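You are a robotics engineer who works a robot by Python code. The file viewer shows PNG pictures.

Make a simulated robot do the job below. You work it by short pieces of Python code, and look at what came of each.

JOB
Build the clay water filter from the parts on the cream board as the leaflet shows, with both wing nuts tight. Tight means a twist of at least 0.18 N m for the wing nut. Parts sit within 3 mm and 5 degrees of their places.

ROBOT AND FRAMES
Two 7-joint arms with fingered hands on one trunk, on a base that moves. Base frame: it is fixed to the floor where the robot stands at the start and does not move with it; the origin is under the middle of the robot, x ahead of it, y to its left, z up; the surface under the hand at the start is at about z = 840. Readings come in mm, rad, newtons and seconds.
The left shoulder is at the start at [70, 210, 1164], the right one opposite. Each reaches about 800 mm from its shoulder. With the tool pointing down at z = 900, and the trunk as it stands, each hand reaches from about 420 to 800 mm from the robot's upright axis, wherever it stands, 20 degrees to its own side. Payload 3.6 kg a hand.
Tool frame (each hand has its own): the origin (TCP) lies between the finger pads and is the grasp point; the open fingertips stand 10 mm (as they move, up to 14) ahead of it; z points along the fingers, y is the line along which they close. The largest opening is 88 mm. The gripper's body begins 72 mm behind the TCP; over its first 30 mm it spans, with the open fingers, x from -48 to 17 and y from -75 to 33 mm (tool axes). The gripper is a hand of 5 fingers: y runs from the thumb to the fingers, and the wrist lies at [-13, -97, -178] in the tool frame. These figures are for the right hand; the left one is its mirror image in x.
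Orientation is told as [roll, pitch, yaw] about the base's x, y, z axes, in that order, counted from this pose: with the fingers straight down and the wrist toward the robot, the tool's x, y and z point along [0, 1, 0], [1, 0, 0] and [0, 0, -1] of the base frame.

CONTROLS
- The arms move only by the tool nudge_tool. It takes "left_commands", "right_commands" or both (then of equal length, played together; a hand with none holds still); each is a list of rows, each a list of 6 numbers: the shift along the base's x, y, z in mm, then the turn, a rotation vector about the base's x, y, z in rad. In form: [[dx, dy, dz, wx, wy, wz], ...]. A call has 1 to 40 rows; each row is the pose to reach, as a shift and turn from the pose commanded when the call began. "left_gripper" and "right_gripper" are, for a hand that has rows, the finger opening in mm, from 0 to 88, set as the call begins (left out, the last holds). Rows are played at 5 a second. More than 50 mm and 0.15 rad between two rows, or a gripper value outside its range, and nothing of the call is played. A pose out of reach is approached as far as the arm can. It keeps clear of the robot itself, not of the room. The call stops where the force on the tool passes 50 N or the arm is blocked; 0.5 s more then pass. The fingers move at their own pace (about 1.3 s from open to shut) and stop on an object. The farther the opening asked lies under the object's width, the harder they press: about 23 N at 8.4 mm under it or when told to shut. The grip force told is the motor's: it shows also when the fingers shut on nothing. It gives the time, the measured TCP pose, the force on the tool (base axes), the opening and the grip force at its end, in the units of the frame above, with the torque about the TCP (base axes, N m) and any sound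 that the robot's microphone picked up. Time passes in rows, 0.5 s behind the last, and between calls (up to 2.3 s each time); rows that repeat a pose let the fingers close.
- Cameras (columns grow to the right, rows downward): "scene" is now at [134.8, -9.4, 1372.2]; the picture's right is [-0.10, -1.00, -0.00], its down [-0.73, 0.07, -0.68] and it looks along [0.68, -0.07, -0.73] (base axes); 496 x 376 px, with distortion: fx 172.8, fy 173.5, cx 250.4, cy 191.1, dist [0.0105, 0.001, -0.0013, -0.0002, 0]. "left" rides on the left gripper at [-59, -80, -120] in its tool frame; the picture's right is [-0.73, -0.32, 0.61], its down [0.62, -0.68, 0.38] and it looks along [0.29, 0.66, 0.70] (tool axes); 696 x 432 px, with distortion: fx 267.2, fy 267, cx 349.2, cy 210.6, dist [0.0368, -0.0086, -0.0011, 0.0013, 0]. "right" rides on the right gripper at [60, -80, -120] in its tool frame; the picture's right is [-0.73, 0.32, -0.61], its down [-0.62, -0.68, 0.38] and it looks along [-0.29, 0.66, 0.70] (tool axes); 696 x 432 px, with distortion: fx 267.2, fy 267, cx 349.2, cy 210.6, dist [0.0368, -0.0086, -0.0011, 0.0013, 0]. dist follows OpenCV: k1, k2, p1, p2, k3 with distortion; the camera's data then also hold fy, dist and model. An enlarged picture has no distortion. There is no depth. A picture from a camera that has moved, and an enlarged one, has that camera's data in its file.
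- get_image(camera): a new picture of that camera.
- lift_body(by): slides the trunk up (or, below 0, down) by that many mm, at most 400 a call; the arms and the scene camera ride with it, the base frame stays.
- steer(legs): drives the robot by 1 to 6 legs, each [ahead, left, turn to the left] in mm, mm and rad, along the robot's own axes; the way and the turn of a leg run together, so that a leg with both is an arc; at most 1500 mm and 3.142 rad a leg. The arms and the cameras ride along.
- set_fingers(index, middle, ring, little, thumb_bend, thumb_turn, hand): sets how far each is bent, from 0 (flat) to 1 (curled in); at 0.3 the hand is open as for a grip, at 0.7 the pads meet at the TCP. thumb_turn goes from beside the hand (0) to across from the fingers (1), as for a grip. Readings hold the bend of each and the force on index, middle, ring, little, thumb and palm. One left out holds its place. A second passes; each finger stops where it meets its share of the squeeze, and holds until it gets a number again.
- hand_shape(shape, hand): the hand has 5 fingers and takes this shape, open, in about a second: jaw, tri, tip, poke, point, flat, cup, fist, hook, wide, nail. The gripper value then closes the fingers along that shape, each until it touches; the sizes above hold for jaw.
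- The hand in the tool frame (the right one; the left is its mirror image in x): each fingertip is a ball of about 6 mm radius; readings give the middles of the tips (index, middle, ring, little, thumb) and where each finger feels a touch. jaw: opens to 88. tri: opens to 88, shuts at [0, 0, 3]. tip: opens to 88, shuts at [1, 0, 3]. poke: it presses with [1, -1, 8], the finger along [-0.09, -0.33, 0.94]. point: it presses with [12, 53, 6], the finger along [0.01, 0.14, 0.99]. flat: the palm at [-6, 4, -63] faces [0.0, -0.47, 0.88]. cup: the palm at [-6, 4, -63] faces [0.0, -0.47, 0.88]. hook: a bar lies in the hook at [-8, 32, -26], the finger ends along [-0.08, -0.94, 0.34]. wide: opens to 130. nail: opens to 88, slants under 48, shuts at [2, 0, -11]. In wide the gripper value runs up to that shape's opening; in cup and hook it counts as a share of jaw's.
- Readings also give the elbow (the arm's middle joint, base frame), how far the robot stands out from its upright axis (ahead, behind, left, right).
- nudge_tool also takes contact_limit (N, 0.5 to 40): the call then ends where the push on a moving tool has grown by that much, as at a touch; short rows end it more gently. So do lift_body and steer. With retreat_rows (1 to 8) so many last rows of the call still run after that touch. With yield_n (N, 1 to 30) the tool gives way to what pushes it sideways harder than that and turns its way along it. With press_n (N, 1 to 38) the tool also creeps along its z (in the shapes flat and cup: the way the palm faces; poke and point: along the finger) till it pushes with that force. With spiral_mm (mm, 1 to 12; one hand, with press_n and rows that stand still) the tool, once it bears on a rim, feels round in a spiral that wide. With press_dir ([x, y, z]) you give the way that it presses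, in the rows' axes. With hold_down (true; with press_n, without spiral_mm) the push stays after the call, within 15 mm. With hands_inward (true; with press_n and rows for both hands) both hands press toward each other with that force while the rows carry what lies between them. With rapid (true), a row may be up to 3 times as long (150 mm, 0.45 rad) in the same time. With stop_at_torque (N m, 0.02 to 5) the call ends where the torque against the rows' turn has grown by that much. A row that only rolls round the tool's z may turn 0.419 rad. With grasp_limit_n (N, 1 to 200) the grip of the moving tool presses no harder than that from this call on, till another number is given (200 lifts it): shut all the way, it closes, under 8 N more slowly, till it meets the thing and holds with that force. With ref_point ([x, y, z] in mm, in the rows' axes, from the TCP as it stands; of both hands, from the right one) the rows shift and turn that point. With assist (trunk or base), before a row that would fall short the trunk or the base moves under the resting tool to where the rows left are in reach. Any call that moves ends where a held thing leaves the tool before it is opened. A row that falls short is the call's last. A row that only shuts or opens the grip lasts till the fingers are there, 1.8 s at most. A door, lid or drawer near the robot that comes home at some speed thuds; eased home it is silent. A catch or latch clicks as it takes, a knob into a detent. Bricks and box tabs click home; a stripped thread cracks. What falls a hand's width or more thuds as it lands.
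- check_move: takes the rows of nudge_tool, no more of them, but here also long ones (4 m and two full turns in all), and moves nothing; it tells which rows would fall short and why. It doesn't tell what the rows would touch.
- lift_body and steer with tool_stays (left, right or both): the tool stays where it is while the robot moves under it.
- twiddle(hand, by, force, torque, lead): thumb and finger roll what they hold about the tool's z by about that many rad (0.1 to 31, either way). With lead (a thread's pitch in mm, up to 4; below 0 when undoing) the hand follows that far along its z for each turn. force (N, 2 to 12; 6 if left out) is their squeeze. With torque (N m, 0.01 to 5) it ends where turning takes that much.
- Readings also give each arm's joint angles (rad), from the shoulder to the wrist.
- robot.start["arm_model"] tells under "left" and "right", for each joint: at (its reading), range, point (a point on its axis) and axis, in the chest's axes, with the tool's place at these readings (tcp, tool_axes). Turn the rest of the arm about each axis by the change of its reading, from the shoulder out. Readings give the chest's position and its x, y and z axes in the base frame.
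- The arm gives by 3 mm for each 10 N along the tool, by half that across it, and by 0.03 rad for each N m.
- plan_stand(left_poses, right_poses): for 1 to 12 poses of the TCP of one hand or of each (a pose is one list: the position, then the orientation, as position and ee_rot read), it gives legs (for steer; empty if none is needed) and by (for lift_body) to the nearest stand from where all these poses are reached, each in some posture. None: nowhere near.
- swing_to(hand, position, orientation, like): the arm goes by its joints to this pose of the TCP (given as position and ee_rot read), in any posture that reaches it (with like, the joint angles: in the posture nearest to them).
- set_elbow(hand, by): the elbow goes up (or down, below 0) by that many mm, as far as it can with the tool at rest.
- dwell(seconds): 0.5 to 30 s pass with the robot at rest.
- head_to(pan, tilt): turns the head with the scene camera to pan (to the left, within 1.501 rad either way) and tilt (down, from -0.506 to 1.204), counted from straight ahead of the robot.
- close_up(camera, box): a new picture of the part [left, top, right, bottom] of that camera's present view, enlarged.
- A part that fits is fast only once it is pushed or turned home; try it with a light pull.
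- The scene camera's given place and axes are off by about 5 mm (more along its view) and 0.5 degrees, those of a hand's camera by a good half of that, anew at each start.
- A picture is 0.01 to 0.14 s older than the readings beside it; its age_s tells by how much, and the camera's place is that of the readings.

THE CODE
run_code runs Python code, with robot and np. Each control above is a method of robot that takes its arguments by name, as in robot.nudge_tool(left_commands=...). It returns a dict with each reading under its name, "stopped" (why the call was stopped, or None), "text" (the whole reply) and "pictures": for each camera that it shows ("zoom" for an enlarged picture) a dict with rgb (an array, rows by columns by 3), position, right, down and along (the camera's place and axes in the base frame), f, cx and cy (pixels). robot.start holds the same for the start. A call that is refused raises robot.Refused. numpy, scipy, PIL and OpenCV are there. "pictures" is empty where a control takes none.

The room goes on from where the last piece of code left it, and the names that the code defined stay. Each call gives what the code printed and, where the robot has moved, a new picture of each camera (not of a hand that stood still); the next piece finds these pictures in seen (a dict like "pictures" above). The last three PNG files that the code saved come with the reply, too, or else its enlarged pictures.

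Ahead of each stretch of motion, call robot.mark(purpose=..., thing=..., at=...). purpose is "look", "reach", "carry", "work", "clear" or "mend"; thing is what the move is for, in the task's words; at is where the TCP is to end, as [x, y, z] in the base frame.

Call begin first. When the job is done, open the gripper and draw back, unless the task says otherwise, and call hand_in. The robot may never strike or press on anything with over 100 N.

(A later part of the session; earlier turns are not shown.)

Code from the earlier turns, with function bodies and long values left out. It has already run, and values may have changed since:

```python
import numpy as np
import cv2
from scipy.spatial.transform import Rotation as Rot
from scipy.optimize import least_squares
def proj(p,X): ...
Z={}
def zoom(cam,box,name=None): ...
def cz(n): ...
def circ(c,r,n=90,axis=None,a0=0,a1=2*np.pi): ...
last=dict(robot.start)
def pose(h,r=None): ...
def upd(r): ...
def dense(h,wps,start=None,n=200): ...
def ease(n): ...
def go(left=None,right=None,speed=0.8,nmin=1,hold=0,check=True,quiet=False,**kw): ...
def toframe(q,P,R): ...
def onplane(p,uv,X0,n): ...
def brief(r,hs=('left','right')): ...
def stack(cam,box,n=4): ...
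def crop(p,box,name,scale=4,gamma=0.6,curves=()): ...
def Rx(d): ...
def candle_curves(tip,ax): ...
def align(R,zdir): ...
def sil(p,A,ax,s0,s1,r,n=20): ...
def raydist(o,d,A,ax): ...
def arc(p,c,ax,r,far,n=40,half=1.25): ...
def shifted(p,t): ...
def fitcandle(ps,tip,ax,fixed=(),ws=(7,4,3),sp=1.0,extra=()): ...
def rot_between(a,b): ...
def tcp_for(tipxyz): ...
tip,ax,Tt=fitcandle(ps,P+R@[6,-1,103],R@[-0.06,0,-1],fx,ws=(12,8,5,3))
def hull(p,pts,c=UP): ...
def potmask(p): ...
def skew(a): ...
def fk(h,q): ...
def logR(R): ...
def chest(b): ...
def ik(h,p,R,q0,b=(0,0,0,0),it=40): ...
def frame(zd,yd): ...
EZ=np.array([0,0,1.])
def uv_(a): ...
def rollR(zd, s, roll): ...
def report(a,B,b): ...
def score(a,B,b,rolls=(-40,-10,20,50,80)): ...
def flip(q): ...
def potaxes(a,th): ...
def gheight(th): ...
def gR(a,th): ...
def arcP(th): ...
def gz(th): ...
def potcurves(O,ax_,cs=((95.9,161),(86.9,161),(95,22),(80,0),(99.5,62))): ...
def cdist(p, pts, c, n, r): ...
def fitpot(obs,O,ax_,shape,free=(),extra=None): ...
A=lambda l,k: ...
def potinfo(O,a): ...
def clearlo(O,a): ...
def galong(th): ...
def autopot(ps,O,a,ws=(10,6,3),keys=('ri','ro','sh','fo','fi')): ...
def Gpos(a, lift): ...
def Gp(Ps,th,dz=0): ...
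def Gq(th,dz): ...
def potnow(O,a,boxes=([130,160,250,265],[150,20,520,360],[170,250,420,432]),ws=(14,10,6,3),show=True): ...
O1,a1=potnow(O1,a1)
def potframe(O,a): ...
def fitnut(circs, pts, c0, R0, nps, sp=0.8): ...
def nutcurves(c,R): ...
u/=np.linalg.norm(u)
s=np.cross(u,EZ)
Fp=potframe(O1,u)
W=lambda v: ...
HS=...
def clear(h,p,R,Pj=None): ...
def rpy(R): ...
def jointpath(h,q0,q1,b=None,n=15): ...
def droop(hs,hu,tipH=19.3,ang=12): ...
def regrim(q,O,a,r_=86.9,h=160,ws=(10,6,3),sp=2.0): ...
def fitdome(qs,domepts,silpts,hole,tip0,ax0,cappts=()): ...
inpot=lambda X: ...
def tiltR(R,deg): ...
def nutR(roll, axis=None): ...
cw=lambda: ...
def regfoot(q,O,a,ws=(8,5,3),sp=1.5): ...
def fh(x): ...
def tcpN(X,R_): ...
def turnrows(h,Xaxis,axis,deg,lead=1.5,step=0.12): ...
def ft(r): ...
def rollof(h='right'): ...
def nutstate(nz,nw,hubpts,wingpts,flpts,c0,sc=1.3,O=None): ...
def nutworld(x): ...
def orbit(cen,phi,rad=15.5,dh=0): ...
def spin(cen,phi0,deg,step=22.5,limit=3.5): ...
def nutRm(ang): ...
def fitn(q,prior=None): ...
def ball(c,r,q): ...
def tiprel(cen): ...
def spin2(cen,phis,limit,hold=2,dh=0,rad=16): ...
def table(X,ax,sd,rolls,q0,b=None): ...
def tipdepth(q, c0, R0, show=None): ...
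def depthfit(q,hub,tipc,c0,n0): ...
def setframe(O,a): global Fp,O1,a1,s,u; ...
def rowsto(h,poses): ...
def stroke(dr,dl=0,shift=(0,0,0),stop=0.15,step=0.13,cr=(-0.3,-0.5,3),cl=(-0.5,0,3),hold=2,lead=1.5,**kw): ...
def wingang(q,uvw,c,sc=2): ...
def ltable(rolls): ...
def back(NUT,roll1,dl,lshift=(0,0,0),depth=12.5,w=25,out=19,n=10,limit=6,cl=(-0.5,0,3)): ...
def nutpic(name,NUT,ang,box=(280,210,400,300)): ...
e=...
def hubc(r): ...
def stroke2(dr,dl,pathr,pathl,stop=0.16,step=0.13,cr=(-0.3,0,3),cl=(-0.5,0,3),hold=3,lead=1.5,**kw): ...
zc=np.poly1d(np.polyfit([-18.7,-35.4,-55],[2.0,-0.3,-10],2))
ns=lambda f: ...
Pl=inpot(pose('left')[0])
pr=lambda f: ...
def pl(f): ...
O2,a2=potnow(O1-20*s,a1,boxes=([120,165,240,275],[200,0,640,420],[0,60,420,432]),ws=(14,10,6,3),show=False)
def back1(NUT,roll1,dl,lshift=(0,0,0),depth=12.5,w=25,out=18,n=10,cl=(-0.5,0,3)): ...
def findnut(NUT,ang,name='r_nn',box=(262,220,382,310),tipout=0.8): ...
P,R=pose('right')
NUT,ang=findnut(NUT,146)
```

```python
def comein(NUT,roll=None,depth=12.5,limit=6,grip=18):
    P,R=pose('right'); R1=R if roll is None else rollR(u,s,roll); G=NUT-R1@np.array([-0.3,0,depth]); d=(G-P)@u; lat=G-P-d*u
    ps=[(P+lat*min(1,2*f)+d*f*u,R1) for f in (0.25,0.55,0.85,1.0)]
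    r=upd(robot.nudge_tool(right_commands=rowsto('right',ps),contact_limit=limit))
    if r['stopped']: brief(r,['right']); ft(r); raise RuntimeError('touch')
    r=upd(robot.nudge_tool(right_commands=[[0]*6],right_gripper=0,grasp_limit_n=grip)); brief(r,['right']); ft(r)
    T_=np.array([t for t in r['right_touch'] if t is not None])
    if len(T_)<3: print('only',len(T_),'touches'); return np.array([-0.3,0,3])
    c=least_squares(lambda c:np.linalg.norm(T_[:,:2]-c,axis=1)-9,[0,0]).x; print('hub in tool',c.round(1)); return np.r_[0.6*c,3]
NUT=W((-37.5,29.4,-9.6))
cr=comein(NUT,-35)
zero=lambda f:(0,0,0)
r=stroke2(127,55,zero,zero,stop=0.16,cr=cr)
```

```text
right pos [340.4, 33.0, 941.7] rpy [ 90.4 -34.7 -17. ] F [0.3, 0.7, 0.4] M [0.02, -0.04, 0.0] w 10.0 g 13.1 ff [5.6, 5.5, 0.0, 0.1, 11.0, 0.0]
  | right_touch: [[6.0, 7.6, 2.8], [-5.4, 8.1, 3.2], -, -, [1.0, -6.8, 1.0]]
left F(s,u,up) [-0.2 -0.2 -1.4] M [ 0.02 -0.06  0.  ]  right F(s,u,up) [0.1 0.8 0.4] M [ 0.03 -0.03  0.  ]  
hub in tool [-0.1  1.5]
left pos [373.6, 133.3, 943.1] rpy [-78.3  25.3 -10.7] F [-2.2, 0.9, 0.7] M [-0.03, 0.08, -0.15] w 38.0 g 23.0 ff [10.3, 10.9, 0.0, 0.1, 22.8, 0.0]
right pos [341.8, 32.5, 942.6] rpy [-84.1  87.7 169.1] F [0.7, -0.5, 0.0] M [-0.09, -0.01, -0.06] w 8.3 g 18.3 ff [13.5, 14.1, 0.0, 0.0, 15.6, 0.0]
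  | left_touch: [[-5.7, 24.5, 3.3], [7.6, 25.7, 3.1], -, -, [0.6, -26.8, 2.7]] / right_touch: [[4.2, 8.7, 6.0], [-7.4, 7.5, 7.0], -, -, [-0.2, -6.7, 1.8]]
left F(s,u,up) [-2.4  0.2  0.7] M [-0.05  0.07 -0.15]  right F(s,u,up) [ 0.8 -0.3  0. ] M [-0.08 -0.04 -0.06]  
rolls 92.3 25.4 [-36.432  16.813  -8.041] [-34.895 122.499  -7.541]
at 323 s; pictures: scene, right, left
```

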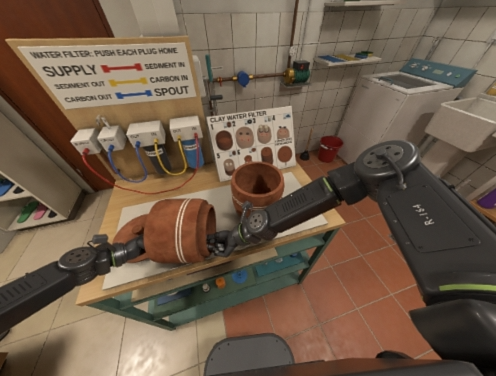

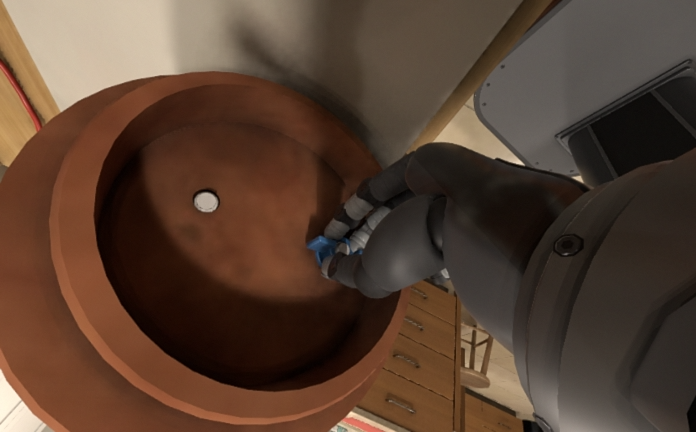

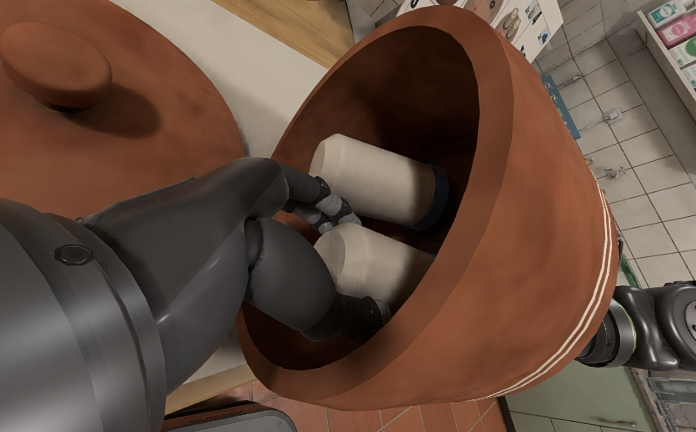

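```python
Z['r_f3']=stack('right',(178,180,238,225),3); Z['l_f3']=stack('left',(290,115,470,260),3)
for n,f_ in (('l_f3','a.png'),('r_f3','b.png')):
    crop(cz(n),(0,0,Z[n]['rgb'].shape[1],Z[n]['rgb'].shape[0]),f_,scale=2,gamma=0.55)
print(last['left_touch'],last['left_finger forces'],last['text'][-300:])
```

```text
[[-5.7, 24.5, 3.3], [7.6, 25.7, 3.1], None, None, [0.6, -26.8, 2.7]] [10.3, 10.9, 0.0, 0.1, 22.8, 0.0] 5, -6.283]
trunk travel left (down, up): [-769.0, 171.0]
robot x, y, heading: [-85.9, 13.2, -0.206]
stands out: [485.0, 267.0, 573.0, 365.0]
chest position: [-82.7, 12.1, 1234.9]
chest axes: [[0.9782, -0.2077, -0.0023], [0.2077, 0.9782, -0.0012], [0.0025, 0.0007, 1.0]]
head pan, tilt: [-0.098, 0.82]
at 323 s; pictures: a.png, b.png
```

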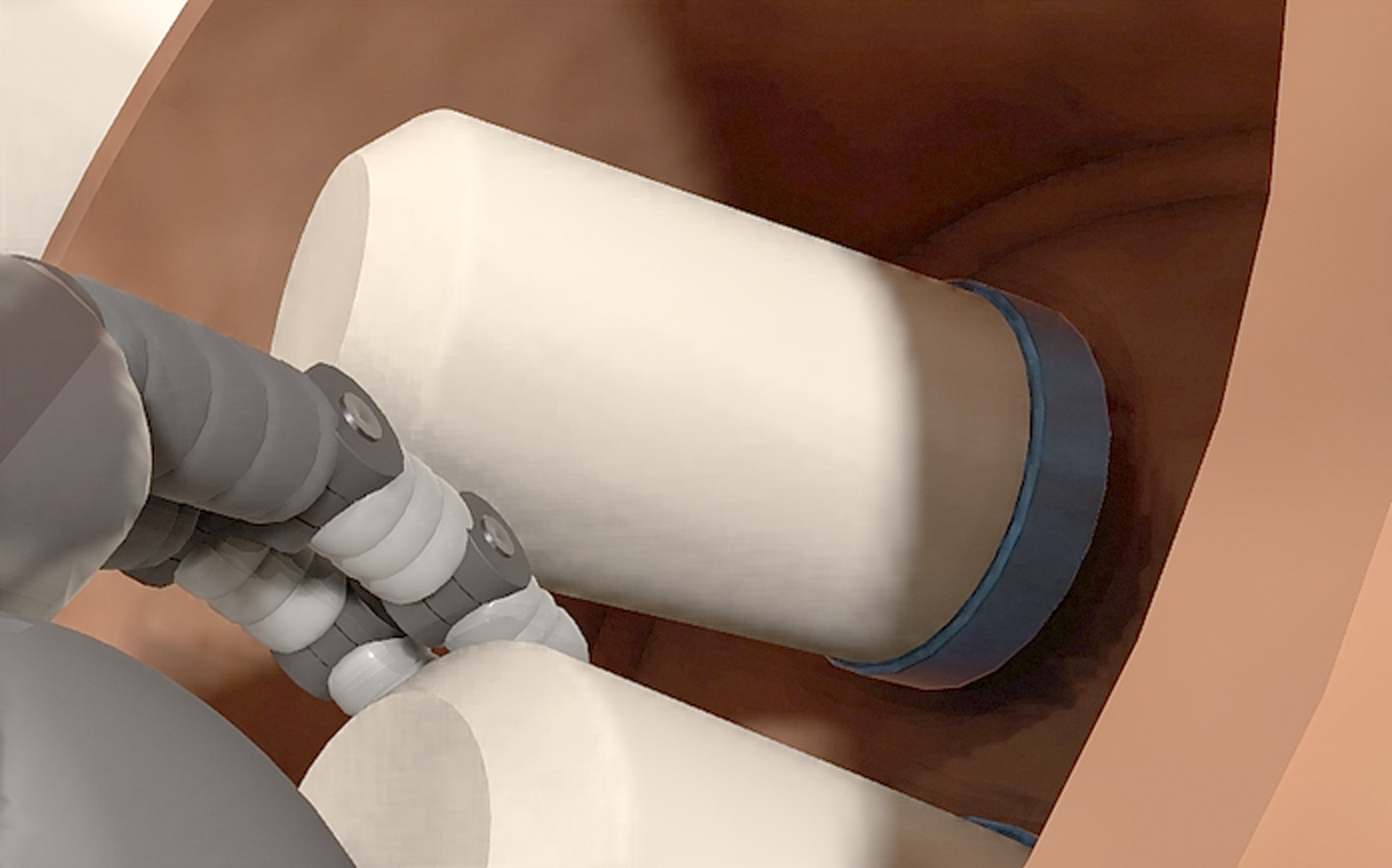

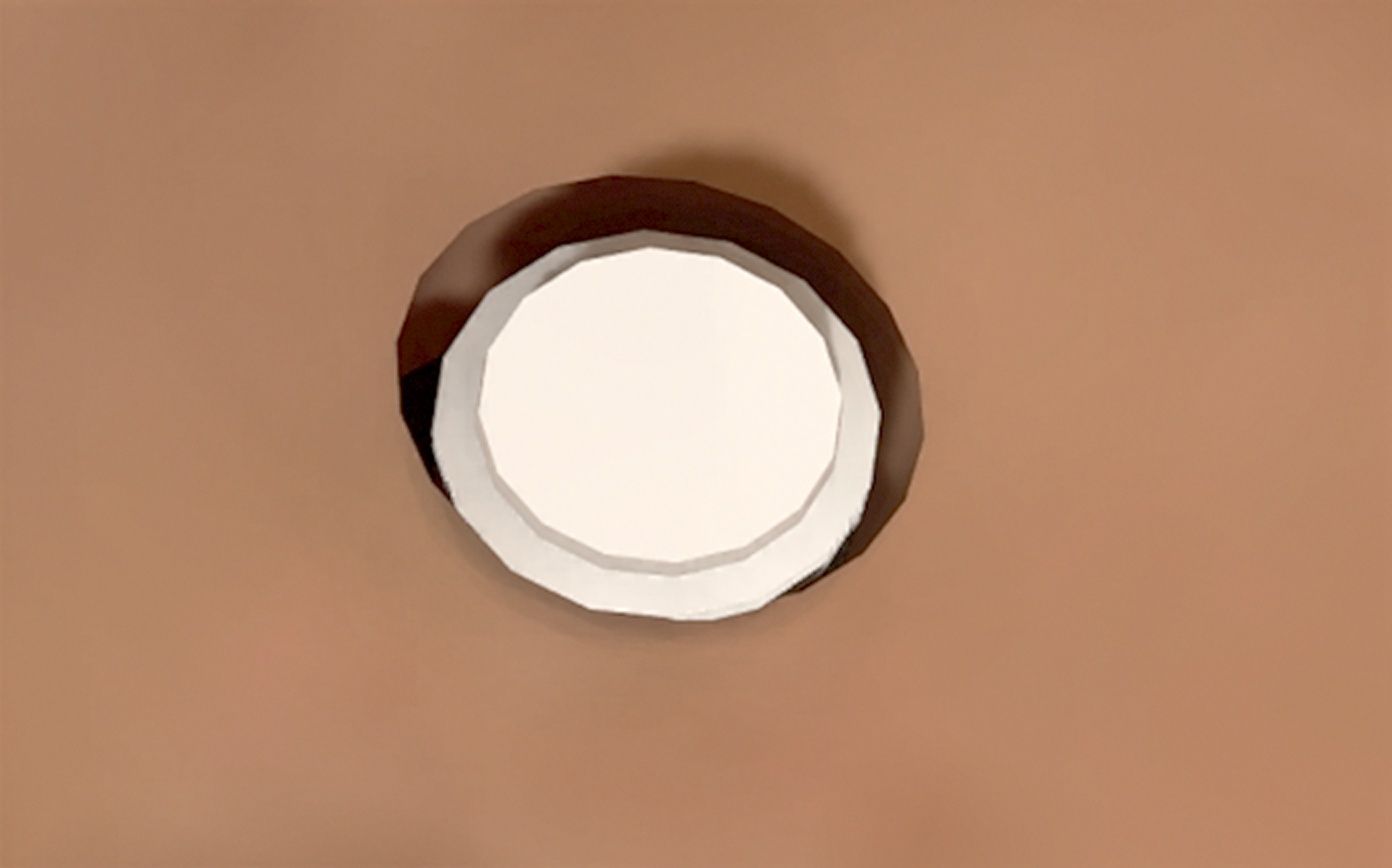

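```python
ql=cz('l_f3'); qr=cz('r_f3')
HF=onplane(qr,np.array([660,395])/2,W((0,29.6,0)),u); print('far hole',inpot(HF))
dome=A([(358,153),(369,190),(364,260),(345,340),(320,180),(290,245),(273,330)],2)
silp=A([(480,120),(600,162),(750,215),(880,258),(600,603),(700,625),(800,648)],2)
cap=A([(1062,315),(1100,372),(1110,440),(1098,520),(1060,600),(1000,665)],2)
tip0,ax0=droop(33,9,21,15)
tip,ax,e=fitdome(ql,dome,silp,HF+6*u,tip0,ax0,cap); print(inpot(tip),inpot(tip+125*ax),inpot(tip+112*ax),ax@Fp,e)
print(inpot(onplane(qr,np.array([660,405])/2,tip,u)))
P,R=pose('left'); print([inpot(P+R@np.array(x)).round() for x in last['left_fingertips']])
```

```text
far hole [[37.121 29.6    6.071]]
Traceback (most recent call last):
  File "code153", line 7, in <module>
    tip,ax,e=fitdome(ql,dome,silp,HF+6*u,tip0,ax0,cap); print(inpot(tip),inpot(tip+125*ax),inpot(tip+112*ax),ax@Fp,e)
             ~~~~~~~^^^^^^^^^^^^^^^^^^^^^^^^^^^^^^^^^^
  File "code103", line 15, in fitdome
    s_=least_squares(f,np.r_[tip0,0,0],x_scale=[1,1,1,.01,.01]); x=s_.x; ax=ax0+x[3]*s+x[4]*EZ; return x[:3],ax/np.linalg.norm(ax),round(float(np.sqrt(np.mean(s_.fun**2))),2)
  File "code103", line 14, in f
    return np.concatenate(res)
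           ~~~~~~~~~~~~~~^^^^^
ValueError: all the input arrays must have same number of dimensions, but the array at index 0 has 1 dimension(s) and the array at index 2 has 2 dimension(s)
at 323 s; pictures: none, as the robot has not moved
```

```python
HF=HF[0]
tip,ax,e=fitdome(ql,dome,silp,HF+6*u,tip0,ax0,cap); print(inpot(tip),inpot(tip+125*ax),inpot(tip+112*ax),ax@Fp,e)
print(inpot(onplane(qr,np.array([660,405])/2,tip,u)))
P,R=pose('left'); print([inpot(P+R@np.array(x)).round() for x in last['left_fingertips']])
crop(ql,(0,0,ql['rgb'].shape[1],ql['rgb'].shape[0]),'a.png',scale=2,gamma=0.55,curves=[circ(tip+125*ax,17.8,30,ax),circ(tip+112*ax,25,40,ax),circ(tip+30.5*ax,27,40,ax)])
```

```text
[36.72  28.097  7.043] [ 30.903 148.508 -26.008] [ 31.508 135.986 -22.57 ] [-0.047  0.963 -0.264] 0.92
[[36.817 28.097  7.082]]
[array([ -8., 121., -14.]), array([-12., 124., -27.]), array([-49., 180., -15.]), array([-54., 185., -22.]), array([-61., 117.,   3.])]
at 323 s; pictures: a.png
```

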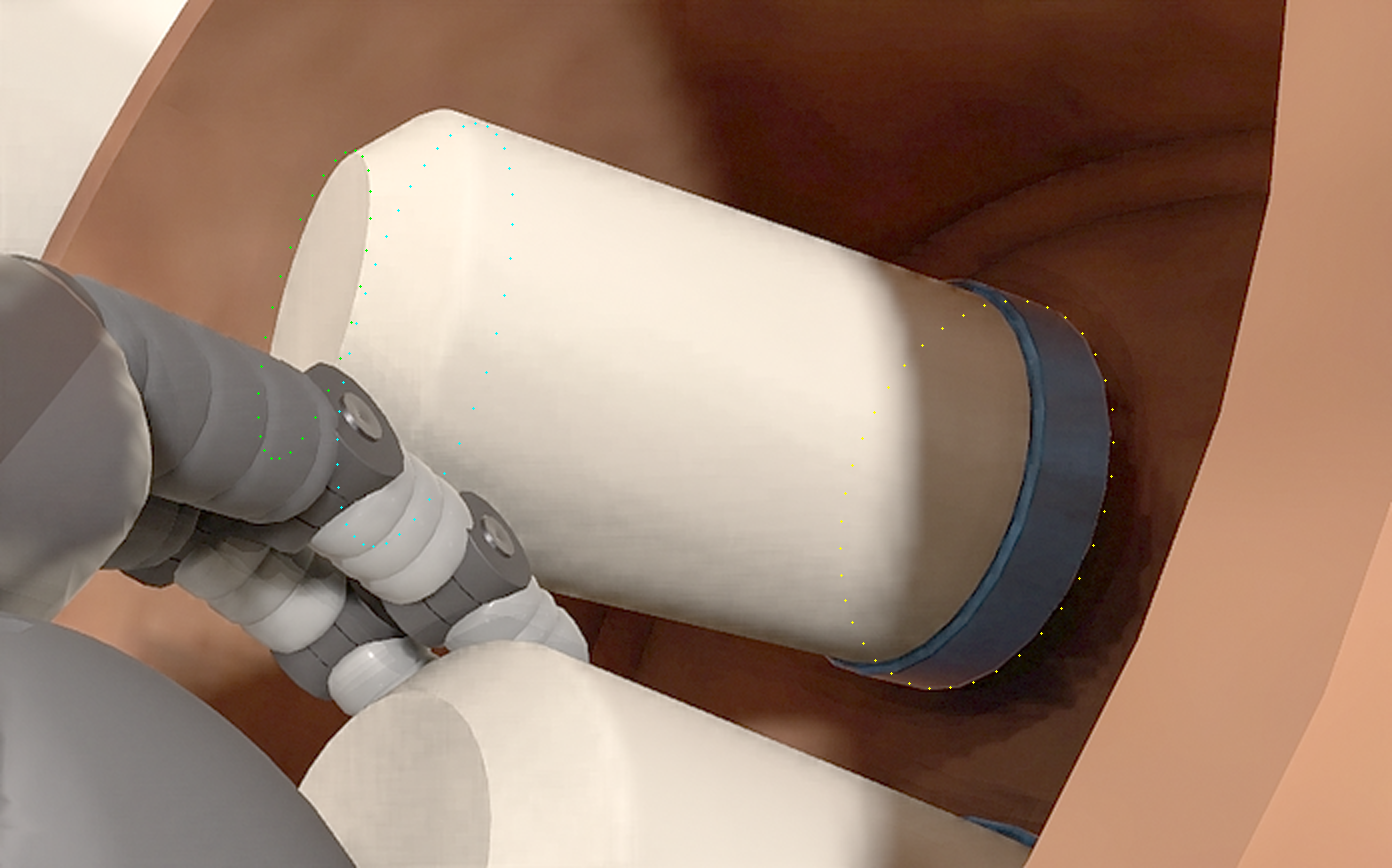

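```python
NUT=W((-37.0,29.3,-9.0))
robot.mark(purpose='work',thing='wing nut',at=[float(x) for x in NUT-12.5*u])
r=back1(NUT,-25,67,lshift=(-0.8,0,0),n=11)
c,ang=findnut(NUT,133)
Z['l_f4']=stack('left',(340,60,590,290),2); Z['l_f4w']=zoom('left',(230,0,696,432))
crop(cz('l_f4'),(0,0,Z['l_f4']['rgb'].shape[1],Z['l_f4']['rgb'].shape[0]),'b.png',scale=2,gamma=0.55)
```

```text
right pos [336.3, 18.5, 942.8] rpy [ 89.7 -25.1 -16.5] F [-0.8, -0.1, -0.7] M [-0.01, 0.01, 0.01] w 25.6 g 0.0 ff [0.0, 0.0, 0.1, 0.0, 0.0, 0.1]
left F(s,u,up) [ 0.5 -0.8 -1.2] M [ 0.05 -0.03  0.02]  right F(s,u,up) [-0.7 -0.3 -0.7] M [-0.01  0.01  0.01]  
rolls -25.1 92.2 326.4
nut [-35.768  31.345  -9.789] delta [ 1.2  2.  -0.8] wings 130.5 score -10.3
at 326 s; pictures: scene, right, left, a.png, b.png
```

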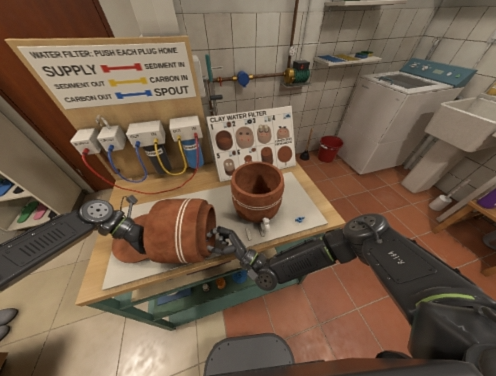

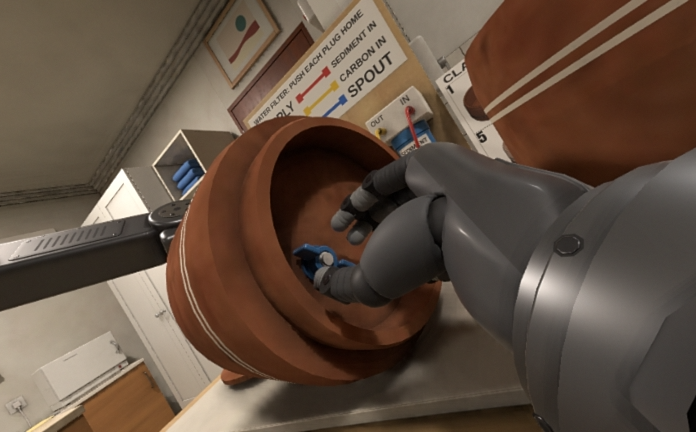

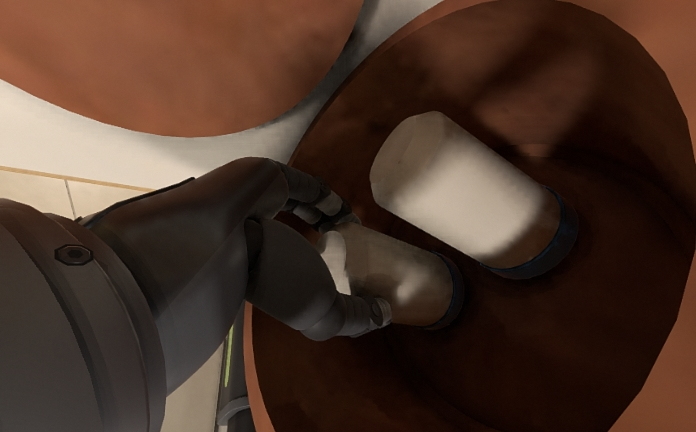

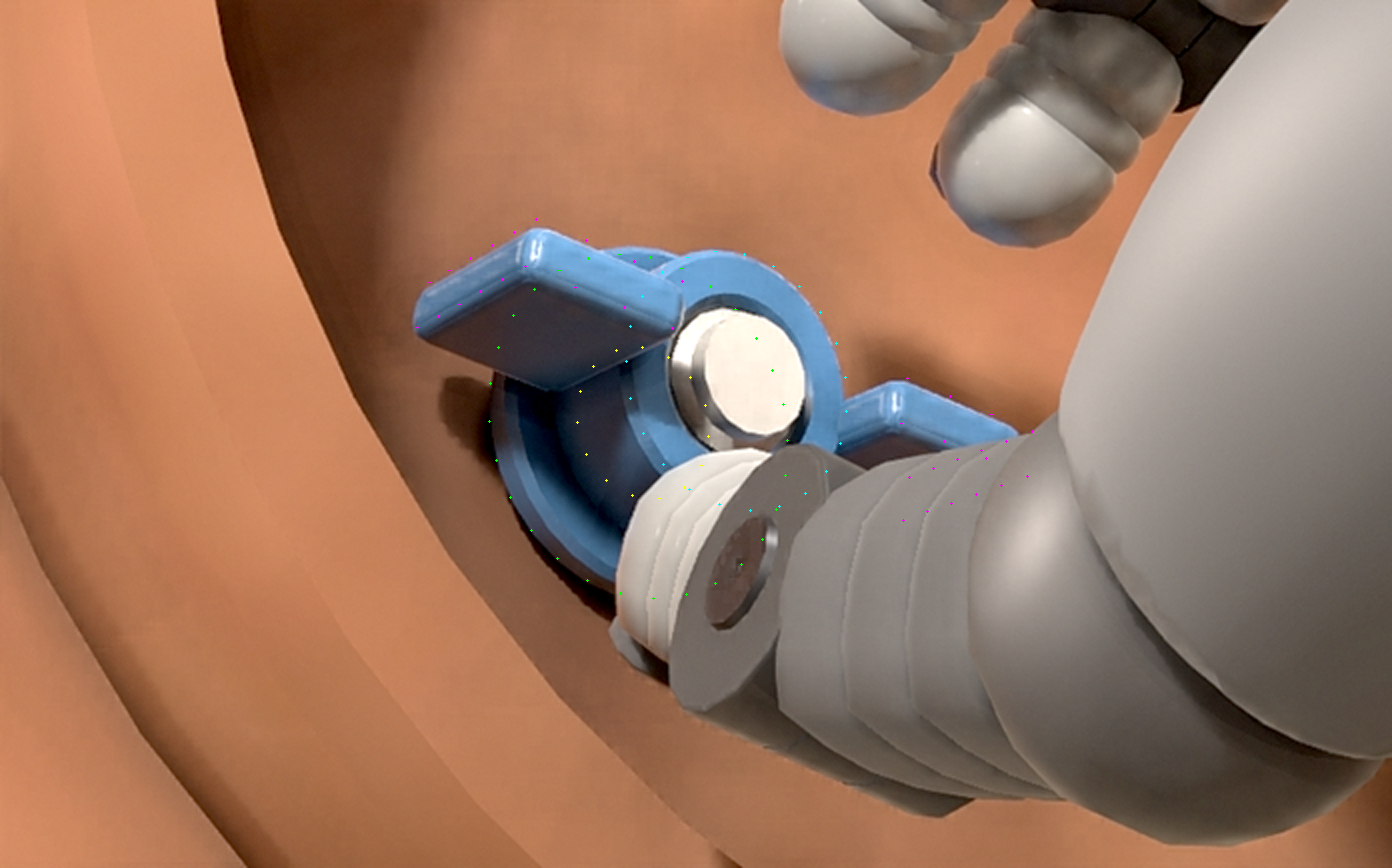

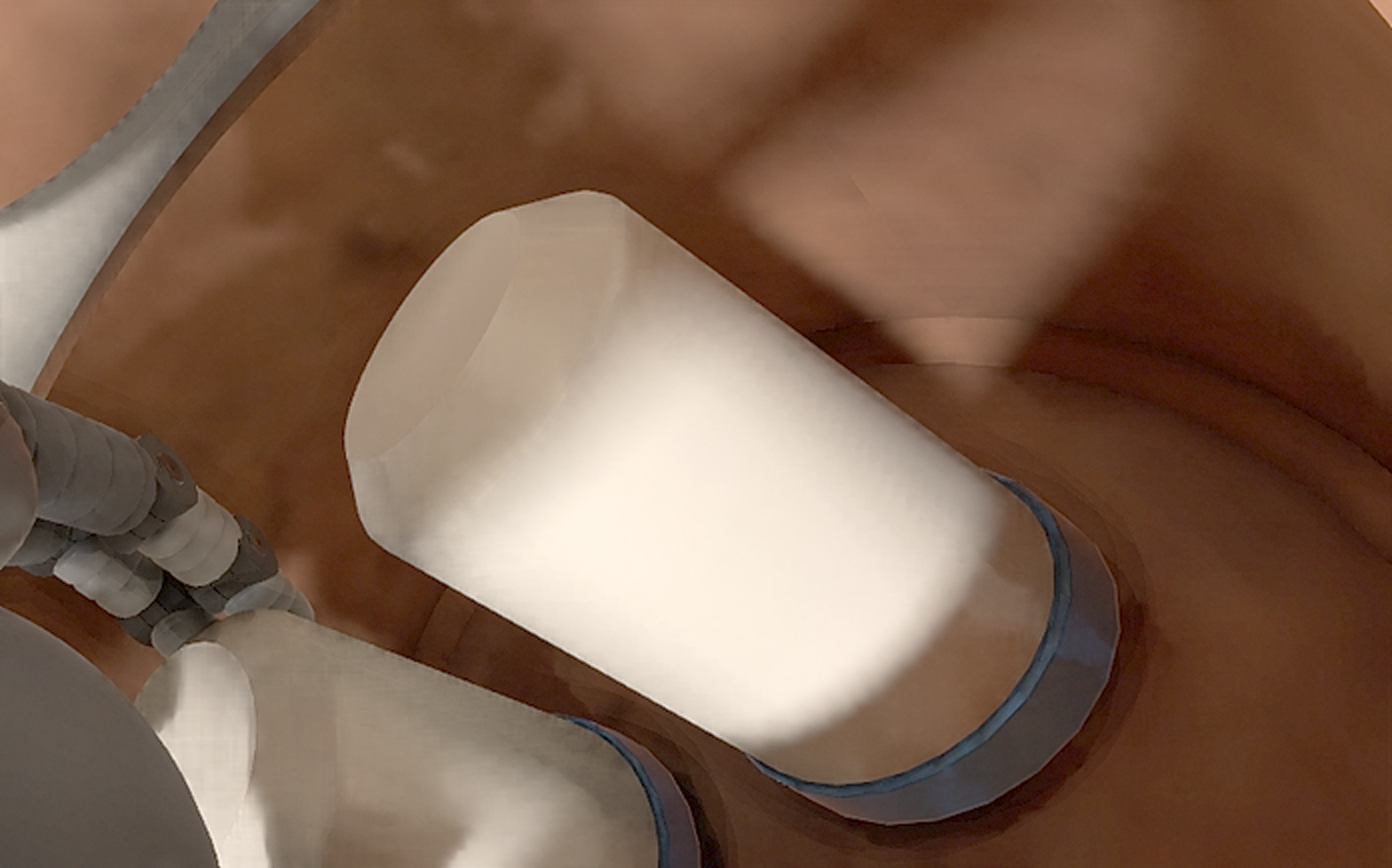

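```python
t=regrim(cz('l_f4w'),O1,a1); print(t)
ql=shifted(cz('l_f4'),t)
dome=A([(500,211),(518,235),(503,300),(462,375),(400,445),(355,460),(345,425),(370,345),(430,262)],2)
silp=A([(660,228),(760,302),(860,378),(960,453),(420,567),(520,623),(620,680),(720,738)],2)
cap=A([(1100,550),(1119,620),(1105,690),(1060,755),(985,808),(900,824)],2)
tip,ax,e=fitdome(ql,dome,silp,HF+6*u,tip0,ax0,cap); print(inpot(tip),inpot(tip+125*ax),ax@Fp,e)
```

```text
[-2.838 -2.154  1.5  ]
[33.689 25.101 10.242] [ 19.089 144.516 -23.697] [-0.117  0.955 -0.272] 1.29
at 326 s; pictures: none, as the robot has not moved
```

```python
NUT=W((-36.8,29.6,-9.5))
cr=comein(NUT,-24)
r=stroke2(116,46,zero,zero,stop=0.17,cr=cr,step=0.11)
```

```text
right pos [341.3, 31.6, 940.4] rpy [ 90.2 -24.1 -16.8] F [-0.2, 0.2, 0.1] M [-0.03, 0.0, -0.03] w 7.2 g 18.2 ff [11.2, 14.0, 0.1, 0.0, 17.0, 0.0]
  | right_touch: [[6.2, 7.1, 3.5], [-3.5, 6.7, 7.1], -, -, [0.3, -9.2, 3.4]]
left F(s,u,up) [-0.6 -0.2 -0.6] M [ 0.01 -0.05  0.01]  right F(s,u,up) [-0.2  0.1  0.1] M [-0.03 -0.01 -0.03]  
hub in tool [ 1.7 -0.5]
left pos [371.6, 134.2, 944.3] rpy [-75.3  46.1  -9.1] F [-1.0, -3.2, -0.4] M [-0.03, 0.06, -0.02] w 37.8 g 23.1 ff [11.5, 10.7, 0.0, 0.1, 21.4, 0.0]
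right pos [339.9, 32.8, 940.6] rpy [-84.3  87.9 168.8] F [0.8, 1.5, -1.3] M [-0.07, 0.02, 0.02] w 8.1 g 18.5 ff [8.1, 11.1, 0.0, 0.0, 15.5, 0.0]
  | left_touch: [[-6.0, 23.7, 2.8], [7.6, 25.9, 3.0], -, -, [0.4, -25.0, 2.6]] / right_touch: [[5.5, 5.6, 2.9], [-6.9, 5.9, 5.6], -, -, [-0.1, -7.7, 1.7]]
left F(s,u,up) [-0.  -3.4 -0.4] M [-0.05  0.05 -0.02]  right F(s,u,up) [ 0.3  1.7 -1.3] M [-0.07 -0.    0.02]  
rolls 92.0 46.3 [-38.338  16.555 -10.041] [-37.069 122.787  -6.341]
at 334 s; pictures: scene, right, left
```

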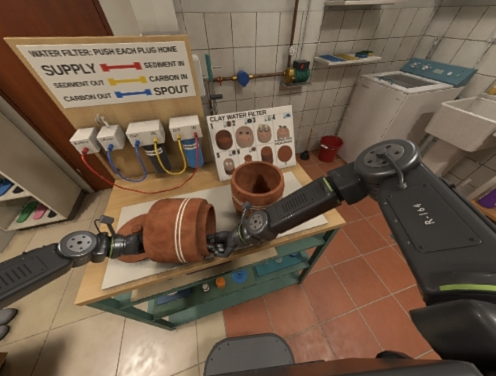

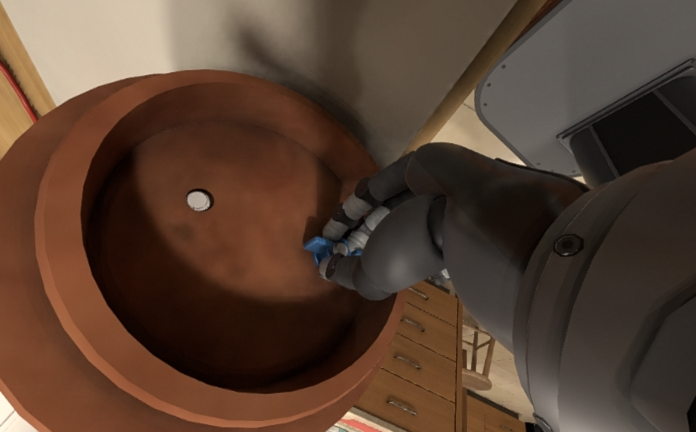

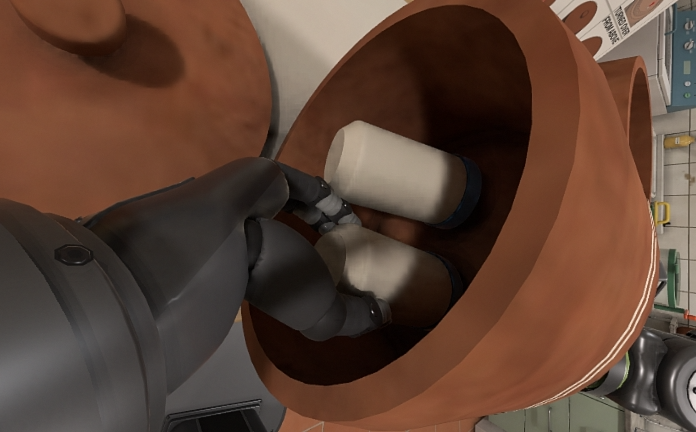

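```python
Z['r_f4']=stack('right',(170,178,230,223),3); Z['l_f5']=stack('left',(300,100,520,330),2); Z['l_f5w']=zoom('left',(230,0,696,432)); Z['r_n10']=stack('right',(285,215,385,295),2)
for n,f_ in (('l_f5','a.png'),('r_f4','b.png'),('r_n10','c.png')):
    crop(cz(n),(0,0,Z[n]['rgb'].shape[1],Z[n]['rgb'].shape[0]),f_,scale=2,gamma=0.5)
```

```text
at 334 s; pictures: a.png, b.png, c.png
```

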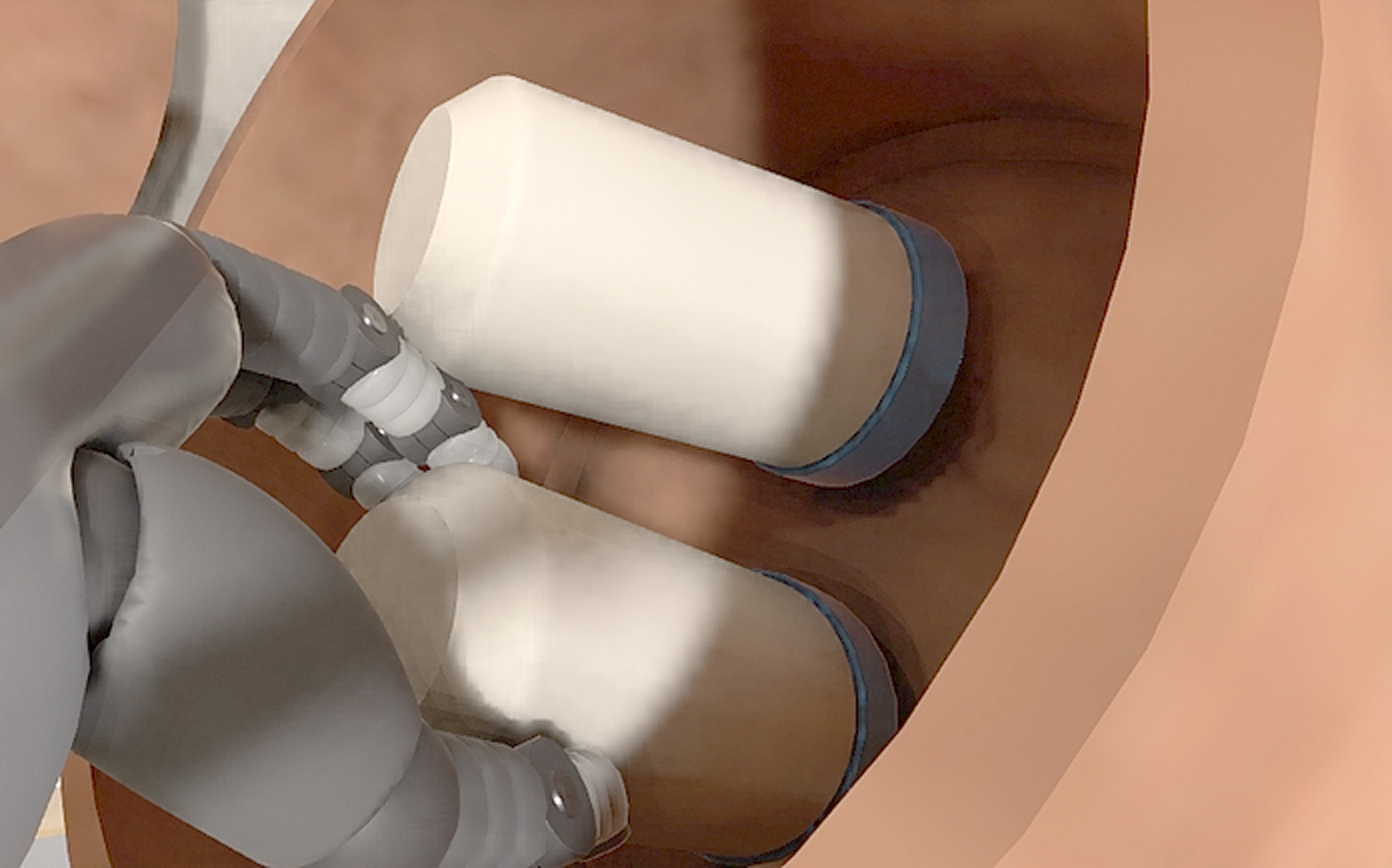

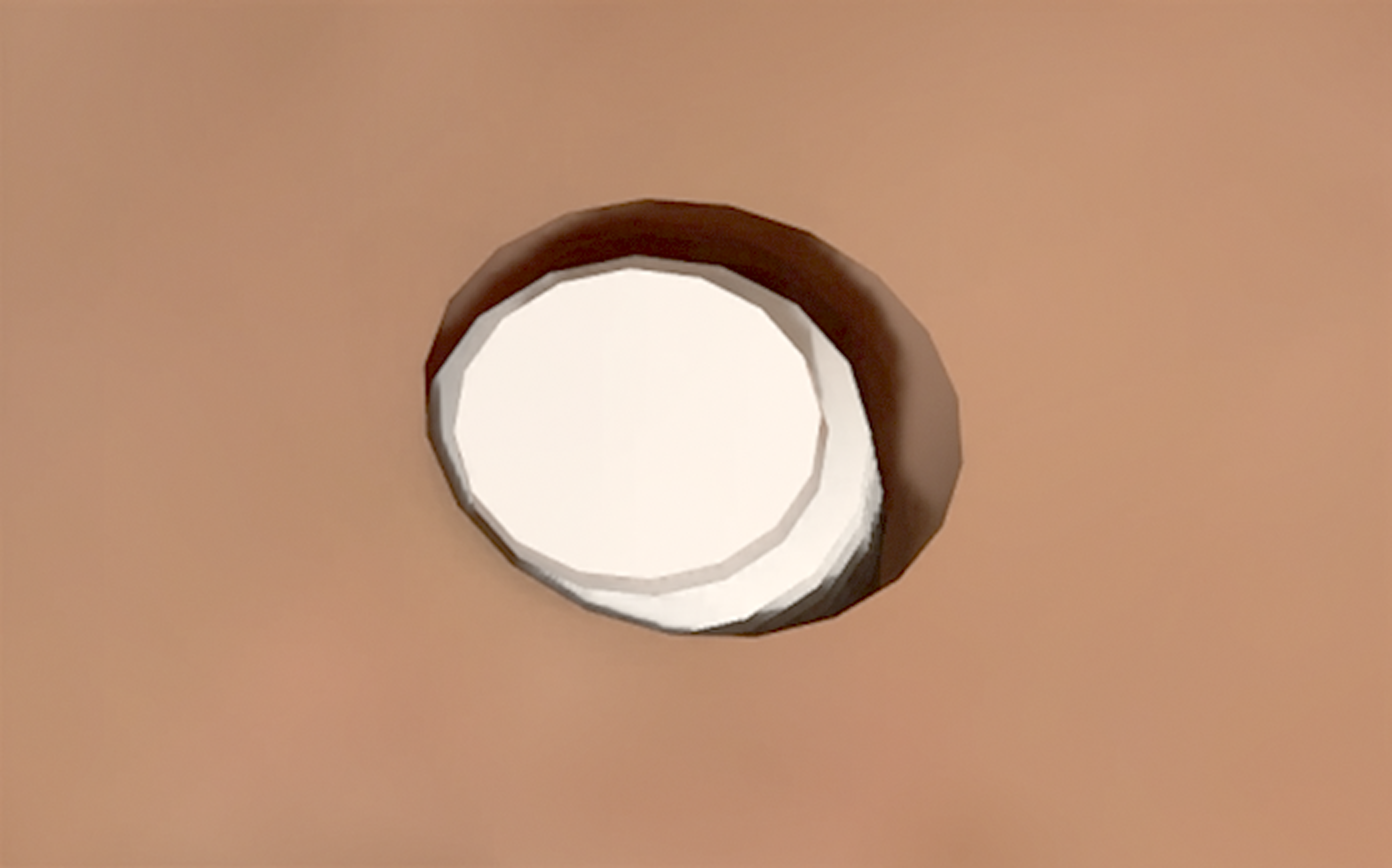

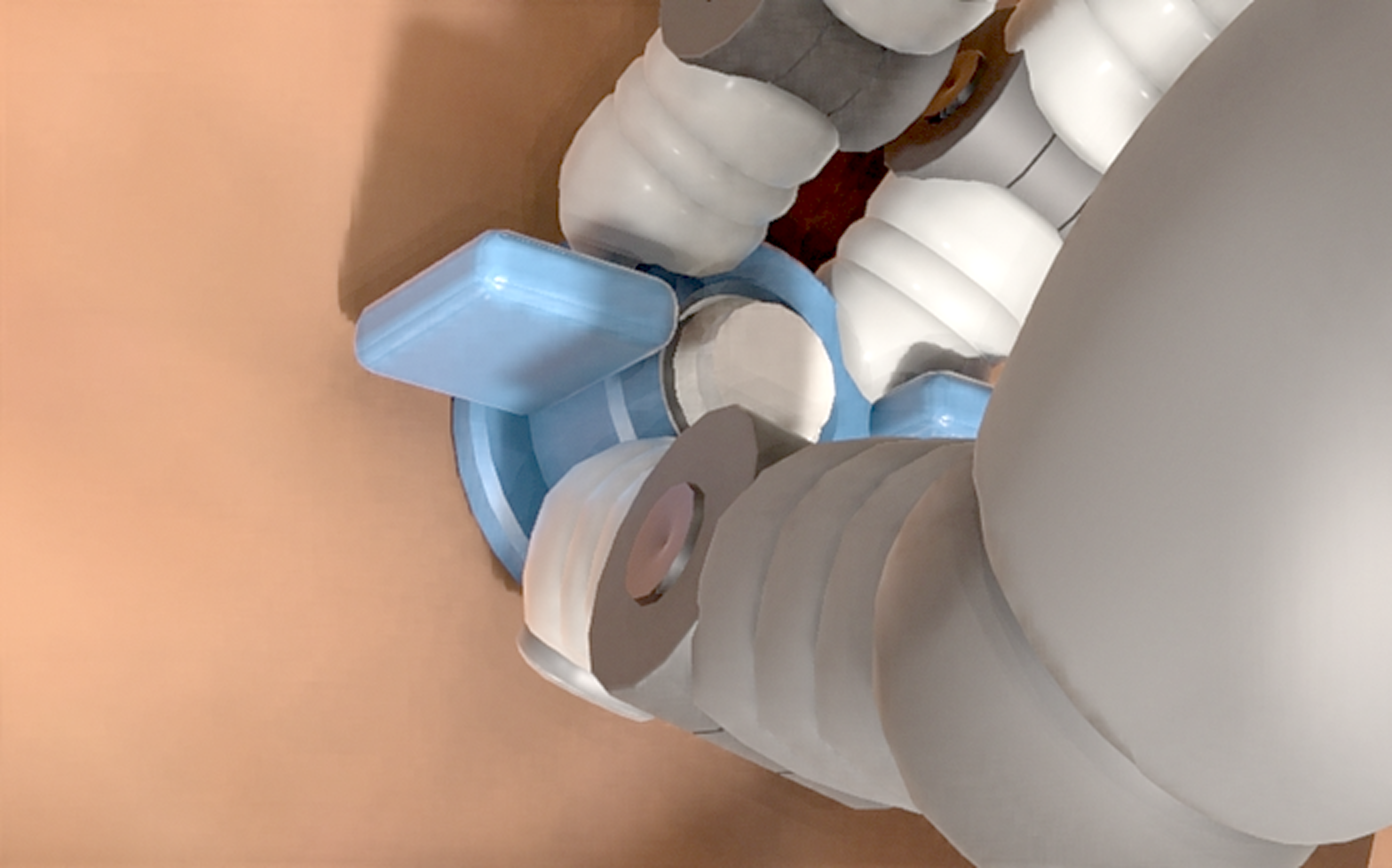

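```python
t=regrim(cz('l_f5w'),O1,a1); print(t)
dome=A([(442,106),(451,140),(440,210),(418,275),(392,313),(375,265),(385,200),(410,138)],2)
silp=A([(540,84),(640,122),(740,161),(840,198),(500,397),(600,422),(700,447),(750,460)],2)
cap=A([(935,228),(962,270),(966,340),(948,400),(912,452),(850,486)],2)
for tt in (0*t,t):
    ql=shifted(cz('l_f5'),tt); tip,ax,e=fitdome(ql,dome,silp,HF+6*u,tip0,ax0,cap); print(inpot(tip),inpot(tip+125*ax),ax@Fp,e)
ql=cz('l_f5'); tip,ax,e=fitdome(ql,dome,silp,HF+6*u,tip0,ax0,cap)
def lR(axis,roll,tilt=10):
    R=rollR(-axis,s,roll); return R@Rot.from_rotvec([-np.radians(tilt),0,0]).as_matrix()
print(lR(u,90).T@u)
def lclear(P,Q,w=50,cands=()):
    hs=[(np.array(c)*[-1,1,1]+[0,(np.sign(c[1])*(w-38)/2*max(0,1+c[2]/70) if c[2]>-60 else 0),0],r_) for c,r_ in HS]+[(np.array([x,sg*(w/2+10),z_]),7) for x,sg in ((-7.5,1),(7.5,1),(0,-1)) for z_ in (3,-12)]
    hs=hs[1:]; X=np.array([P+Q@c for c,_ in hs]); rr=np.array([x for _,x in hs]); v=(X-O1)@Fp
    rad=np.hypot(v[:,0],v[:,2]); dr=np.hypot(np.maximum(v[:,1]-160,0),np.clip(rad,86.9,96)-rad)-rr
    out=[round(dr.min())]
    for tp_,ax_ in cands:
        d=(X-tp_)@ax_; rd=np.linalg.norm(X-tp_-np.outer(d,ax_),axis=1); out.append(round((np.hypot(np.maximum(d-120,0),np.maximum(rd-25,0))-rr).min()))
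    return out+[round((X[:,2]-rr).min())]
NC=(W((-36.5,14.5,-8)),u); FC=(tip,ax)
P,R=pose('left'); print('now',lclear(P,R,38,[NC,FC]))
for ro in (75,90,100): print(ro,lclear(tip+108*ax,lR(ax,ro),56,[NC,FC]))
for ro in (20,35,50,70,90,100): print('held',ro,lclear(W((37,122.5,6)),lR(u,ro),38,[NC]))
```

```text
[-1.725 -3.387 -3.151]
[38.861 26.251  0.32 ] [ 17.142 148.33  -15.491] [-0.174  0.977 -0.126] 5.36
[34.879 26.209  5.172] [ 19.713 145.367 -29.418] [-0.121  0.953 -0.277] 1.44
[ 0.     0.174 -0.985]
now [14, -4, -2, 905]
75 [19, 24, 5, 892]
90 [21, 23, 5, 892]
100 [24, 22, 5, 891]
held 20 [13, 19, 910]
held 35 [15, 26, 913]
held 50 [17, 34, 916]
held 70 [23, 30, 920]
held 90 [16, 25, 921]
held 100 [12, 24, 920]
at 334 s; pictures: none, as the robot has not moved
```

```python
tipF=tip-t+0*ax; axF=ax
P,R=pose('left'); Qr=lambda d:Rot.from_rotvec(u*np.radians(d)).as_matrix()@R
pre=tipF+146*axF; Rpre=lR(axF,88)
wps=[(P+5*u-1*s,Qr(10)),(P+22*u-2*s,Qr(28)),(P+44*u+8*s-3*EZ,Qr(38)),(pre,Rpre)]
D_=dense('left',wps); 
for i in range(0,200,20): print(inpot(D_[1][i]).round(),lclear(D_[1][i],D_[2][i].as_matrix(),45,[NC,(tipF,axF)]))
robot.mark(purpose='reach',thing='candle',at=[float(x) for x in tipF+108*axF])
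r=go(left=wps,speed=0.8,left_gripper=45); ft(r)
Z['l_f6w']=zoom('left',(200,0,696,432)); Z['l_f6']=stack('left',(300,150,540,360),2); Z['r_f5']=stack('right',(170,178,230,223),2)
for n,f_ in (('l_f6','a.png'),('r_f5','b.png')):
    crop(cz(n),(0,0,Z[n]['rgb'].shape[1],Z[n]['rgb'].shape[0]),f_,scale=2,gamma=0.5)
```

```text
[-37. 123.  -6.] [13, 0, -1, 904]
[-38. 125.  -6.] [16, -1, 2, 905]
[-38. 129.  -6.] [19, -1, 5, 906]
[-39. 133.  -6.] [21, -1, 9, 905]
[-39. 139.  -6.] [23, 0, 15, 904]
[-39. 147.  -6.] [25, 4, 18, 904]
[-34. 162.  -8.] [25, 15, 24, 902]
[-24. 168. -10.] [29, 22, 26, 900]
[-13. 171. -12.] [33, 26, 22, 899]
[ -0. 173. -13.] [35, 31, 16, 897]
11 rows
left pos [436.4, 167.3, 934.0] rpy [-31.3  86.4  52.1] F [-0.5, -0.8, 0.1] M [0.03, 0.02, -0.01] w 44.3 g 0.0 ff [0.0, 0.0, 0.0, 0.1, 0.0, 0.1]
left F(s,u,up) [-0.2 -0.9  0.1] M [ 0.02  0.03 -0.01]  right F(s,u,up) [-1.4 -0.8  0.5] M [-0.03  0.04  0.04]
at 337 s; pictures: scene, left, a.png, b.png
```

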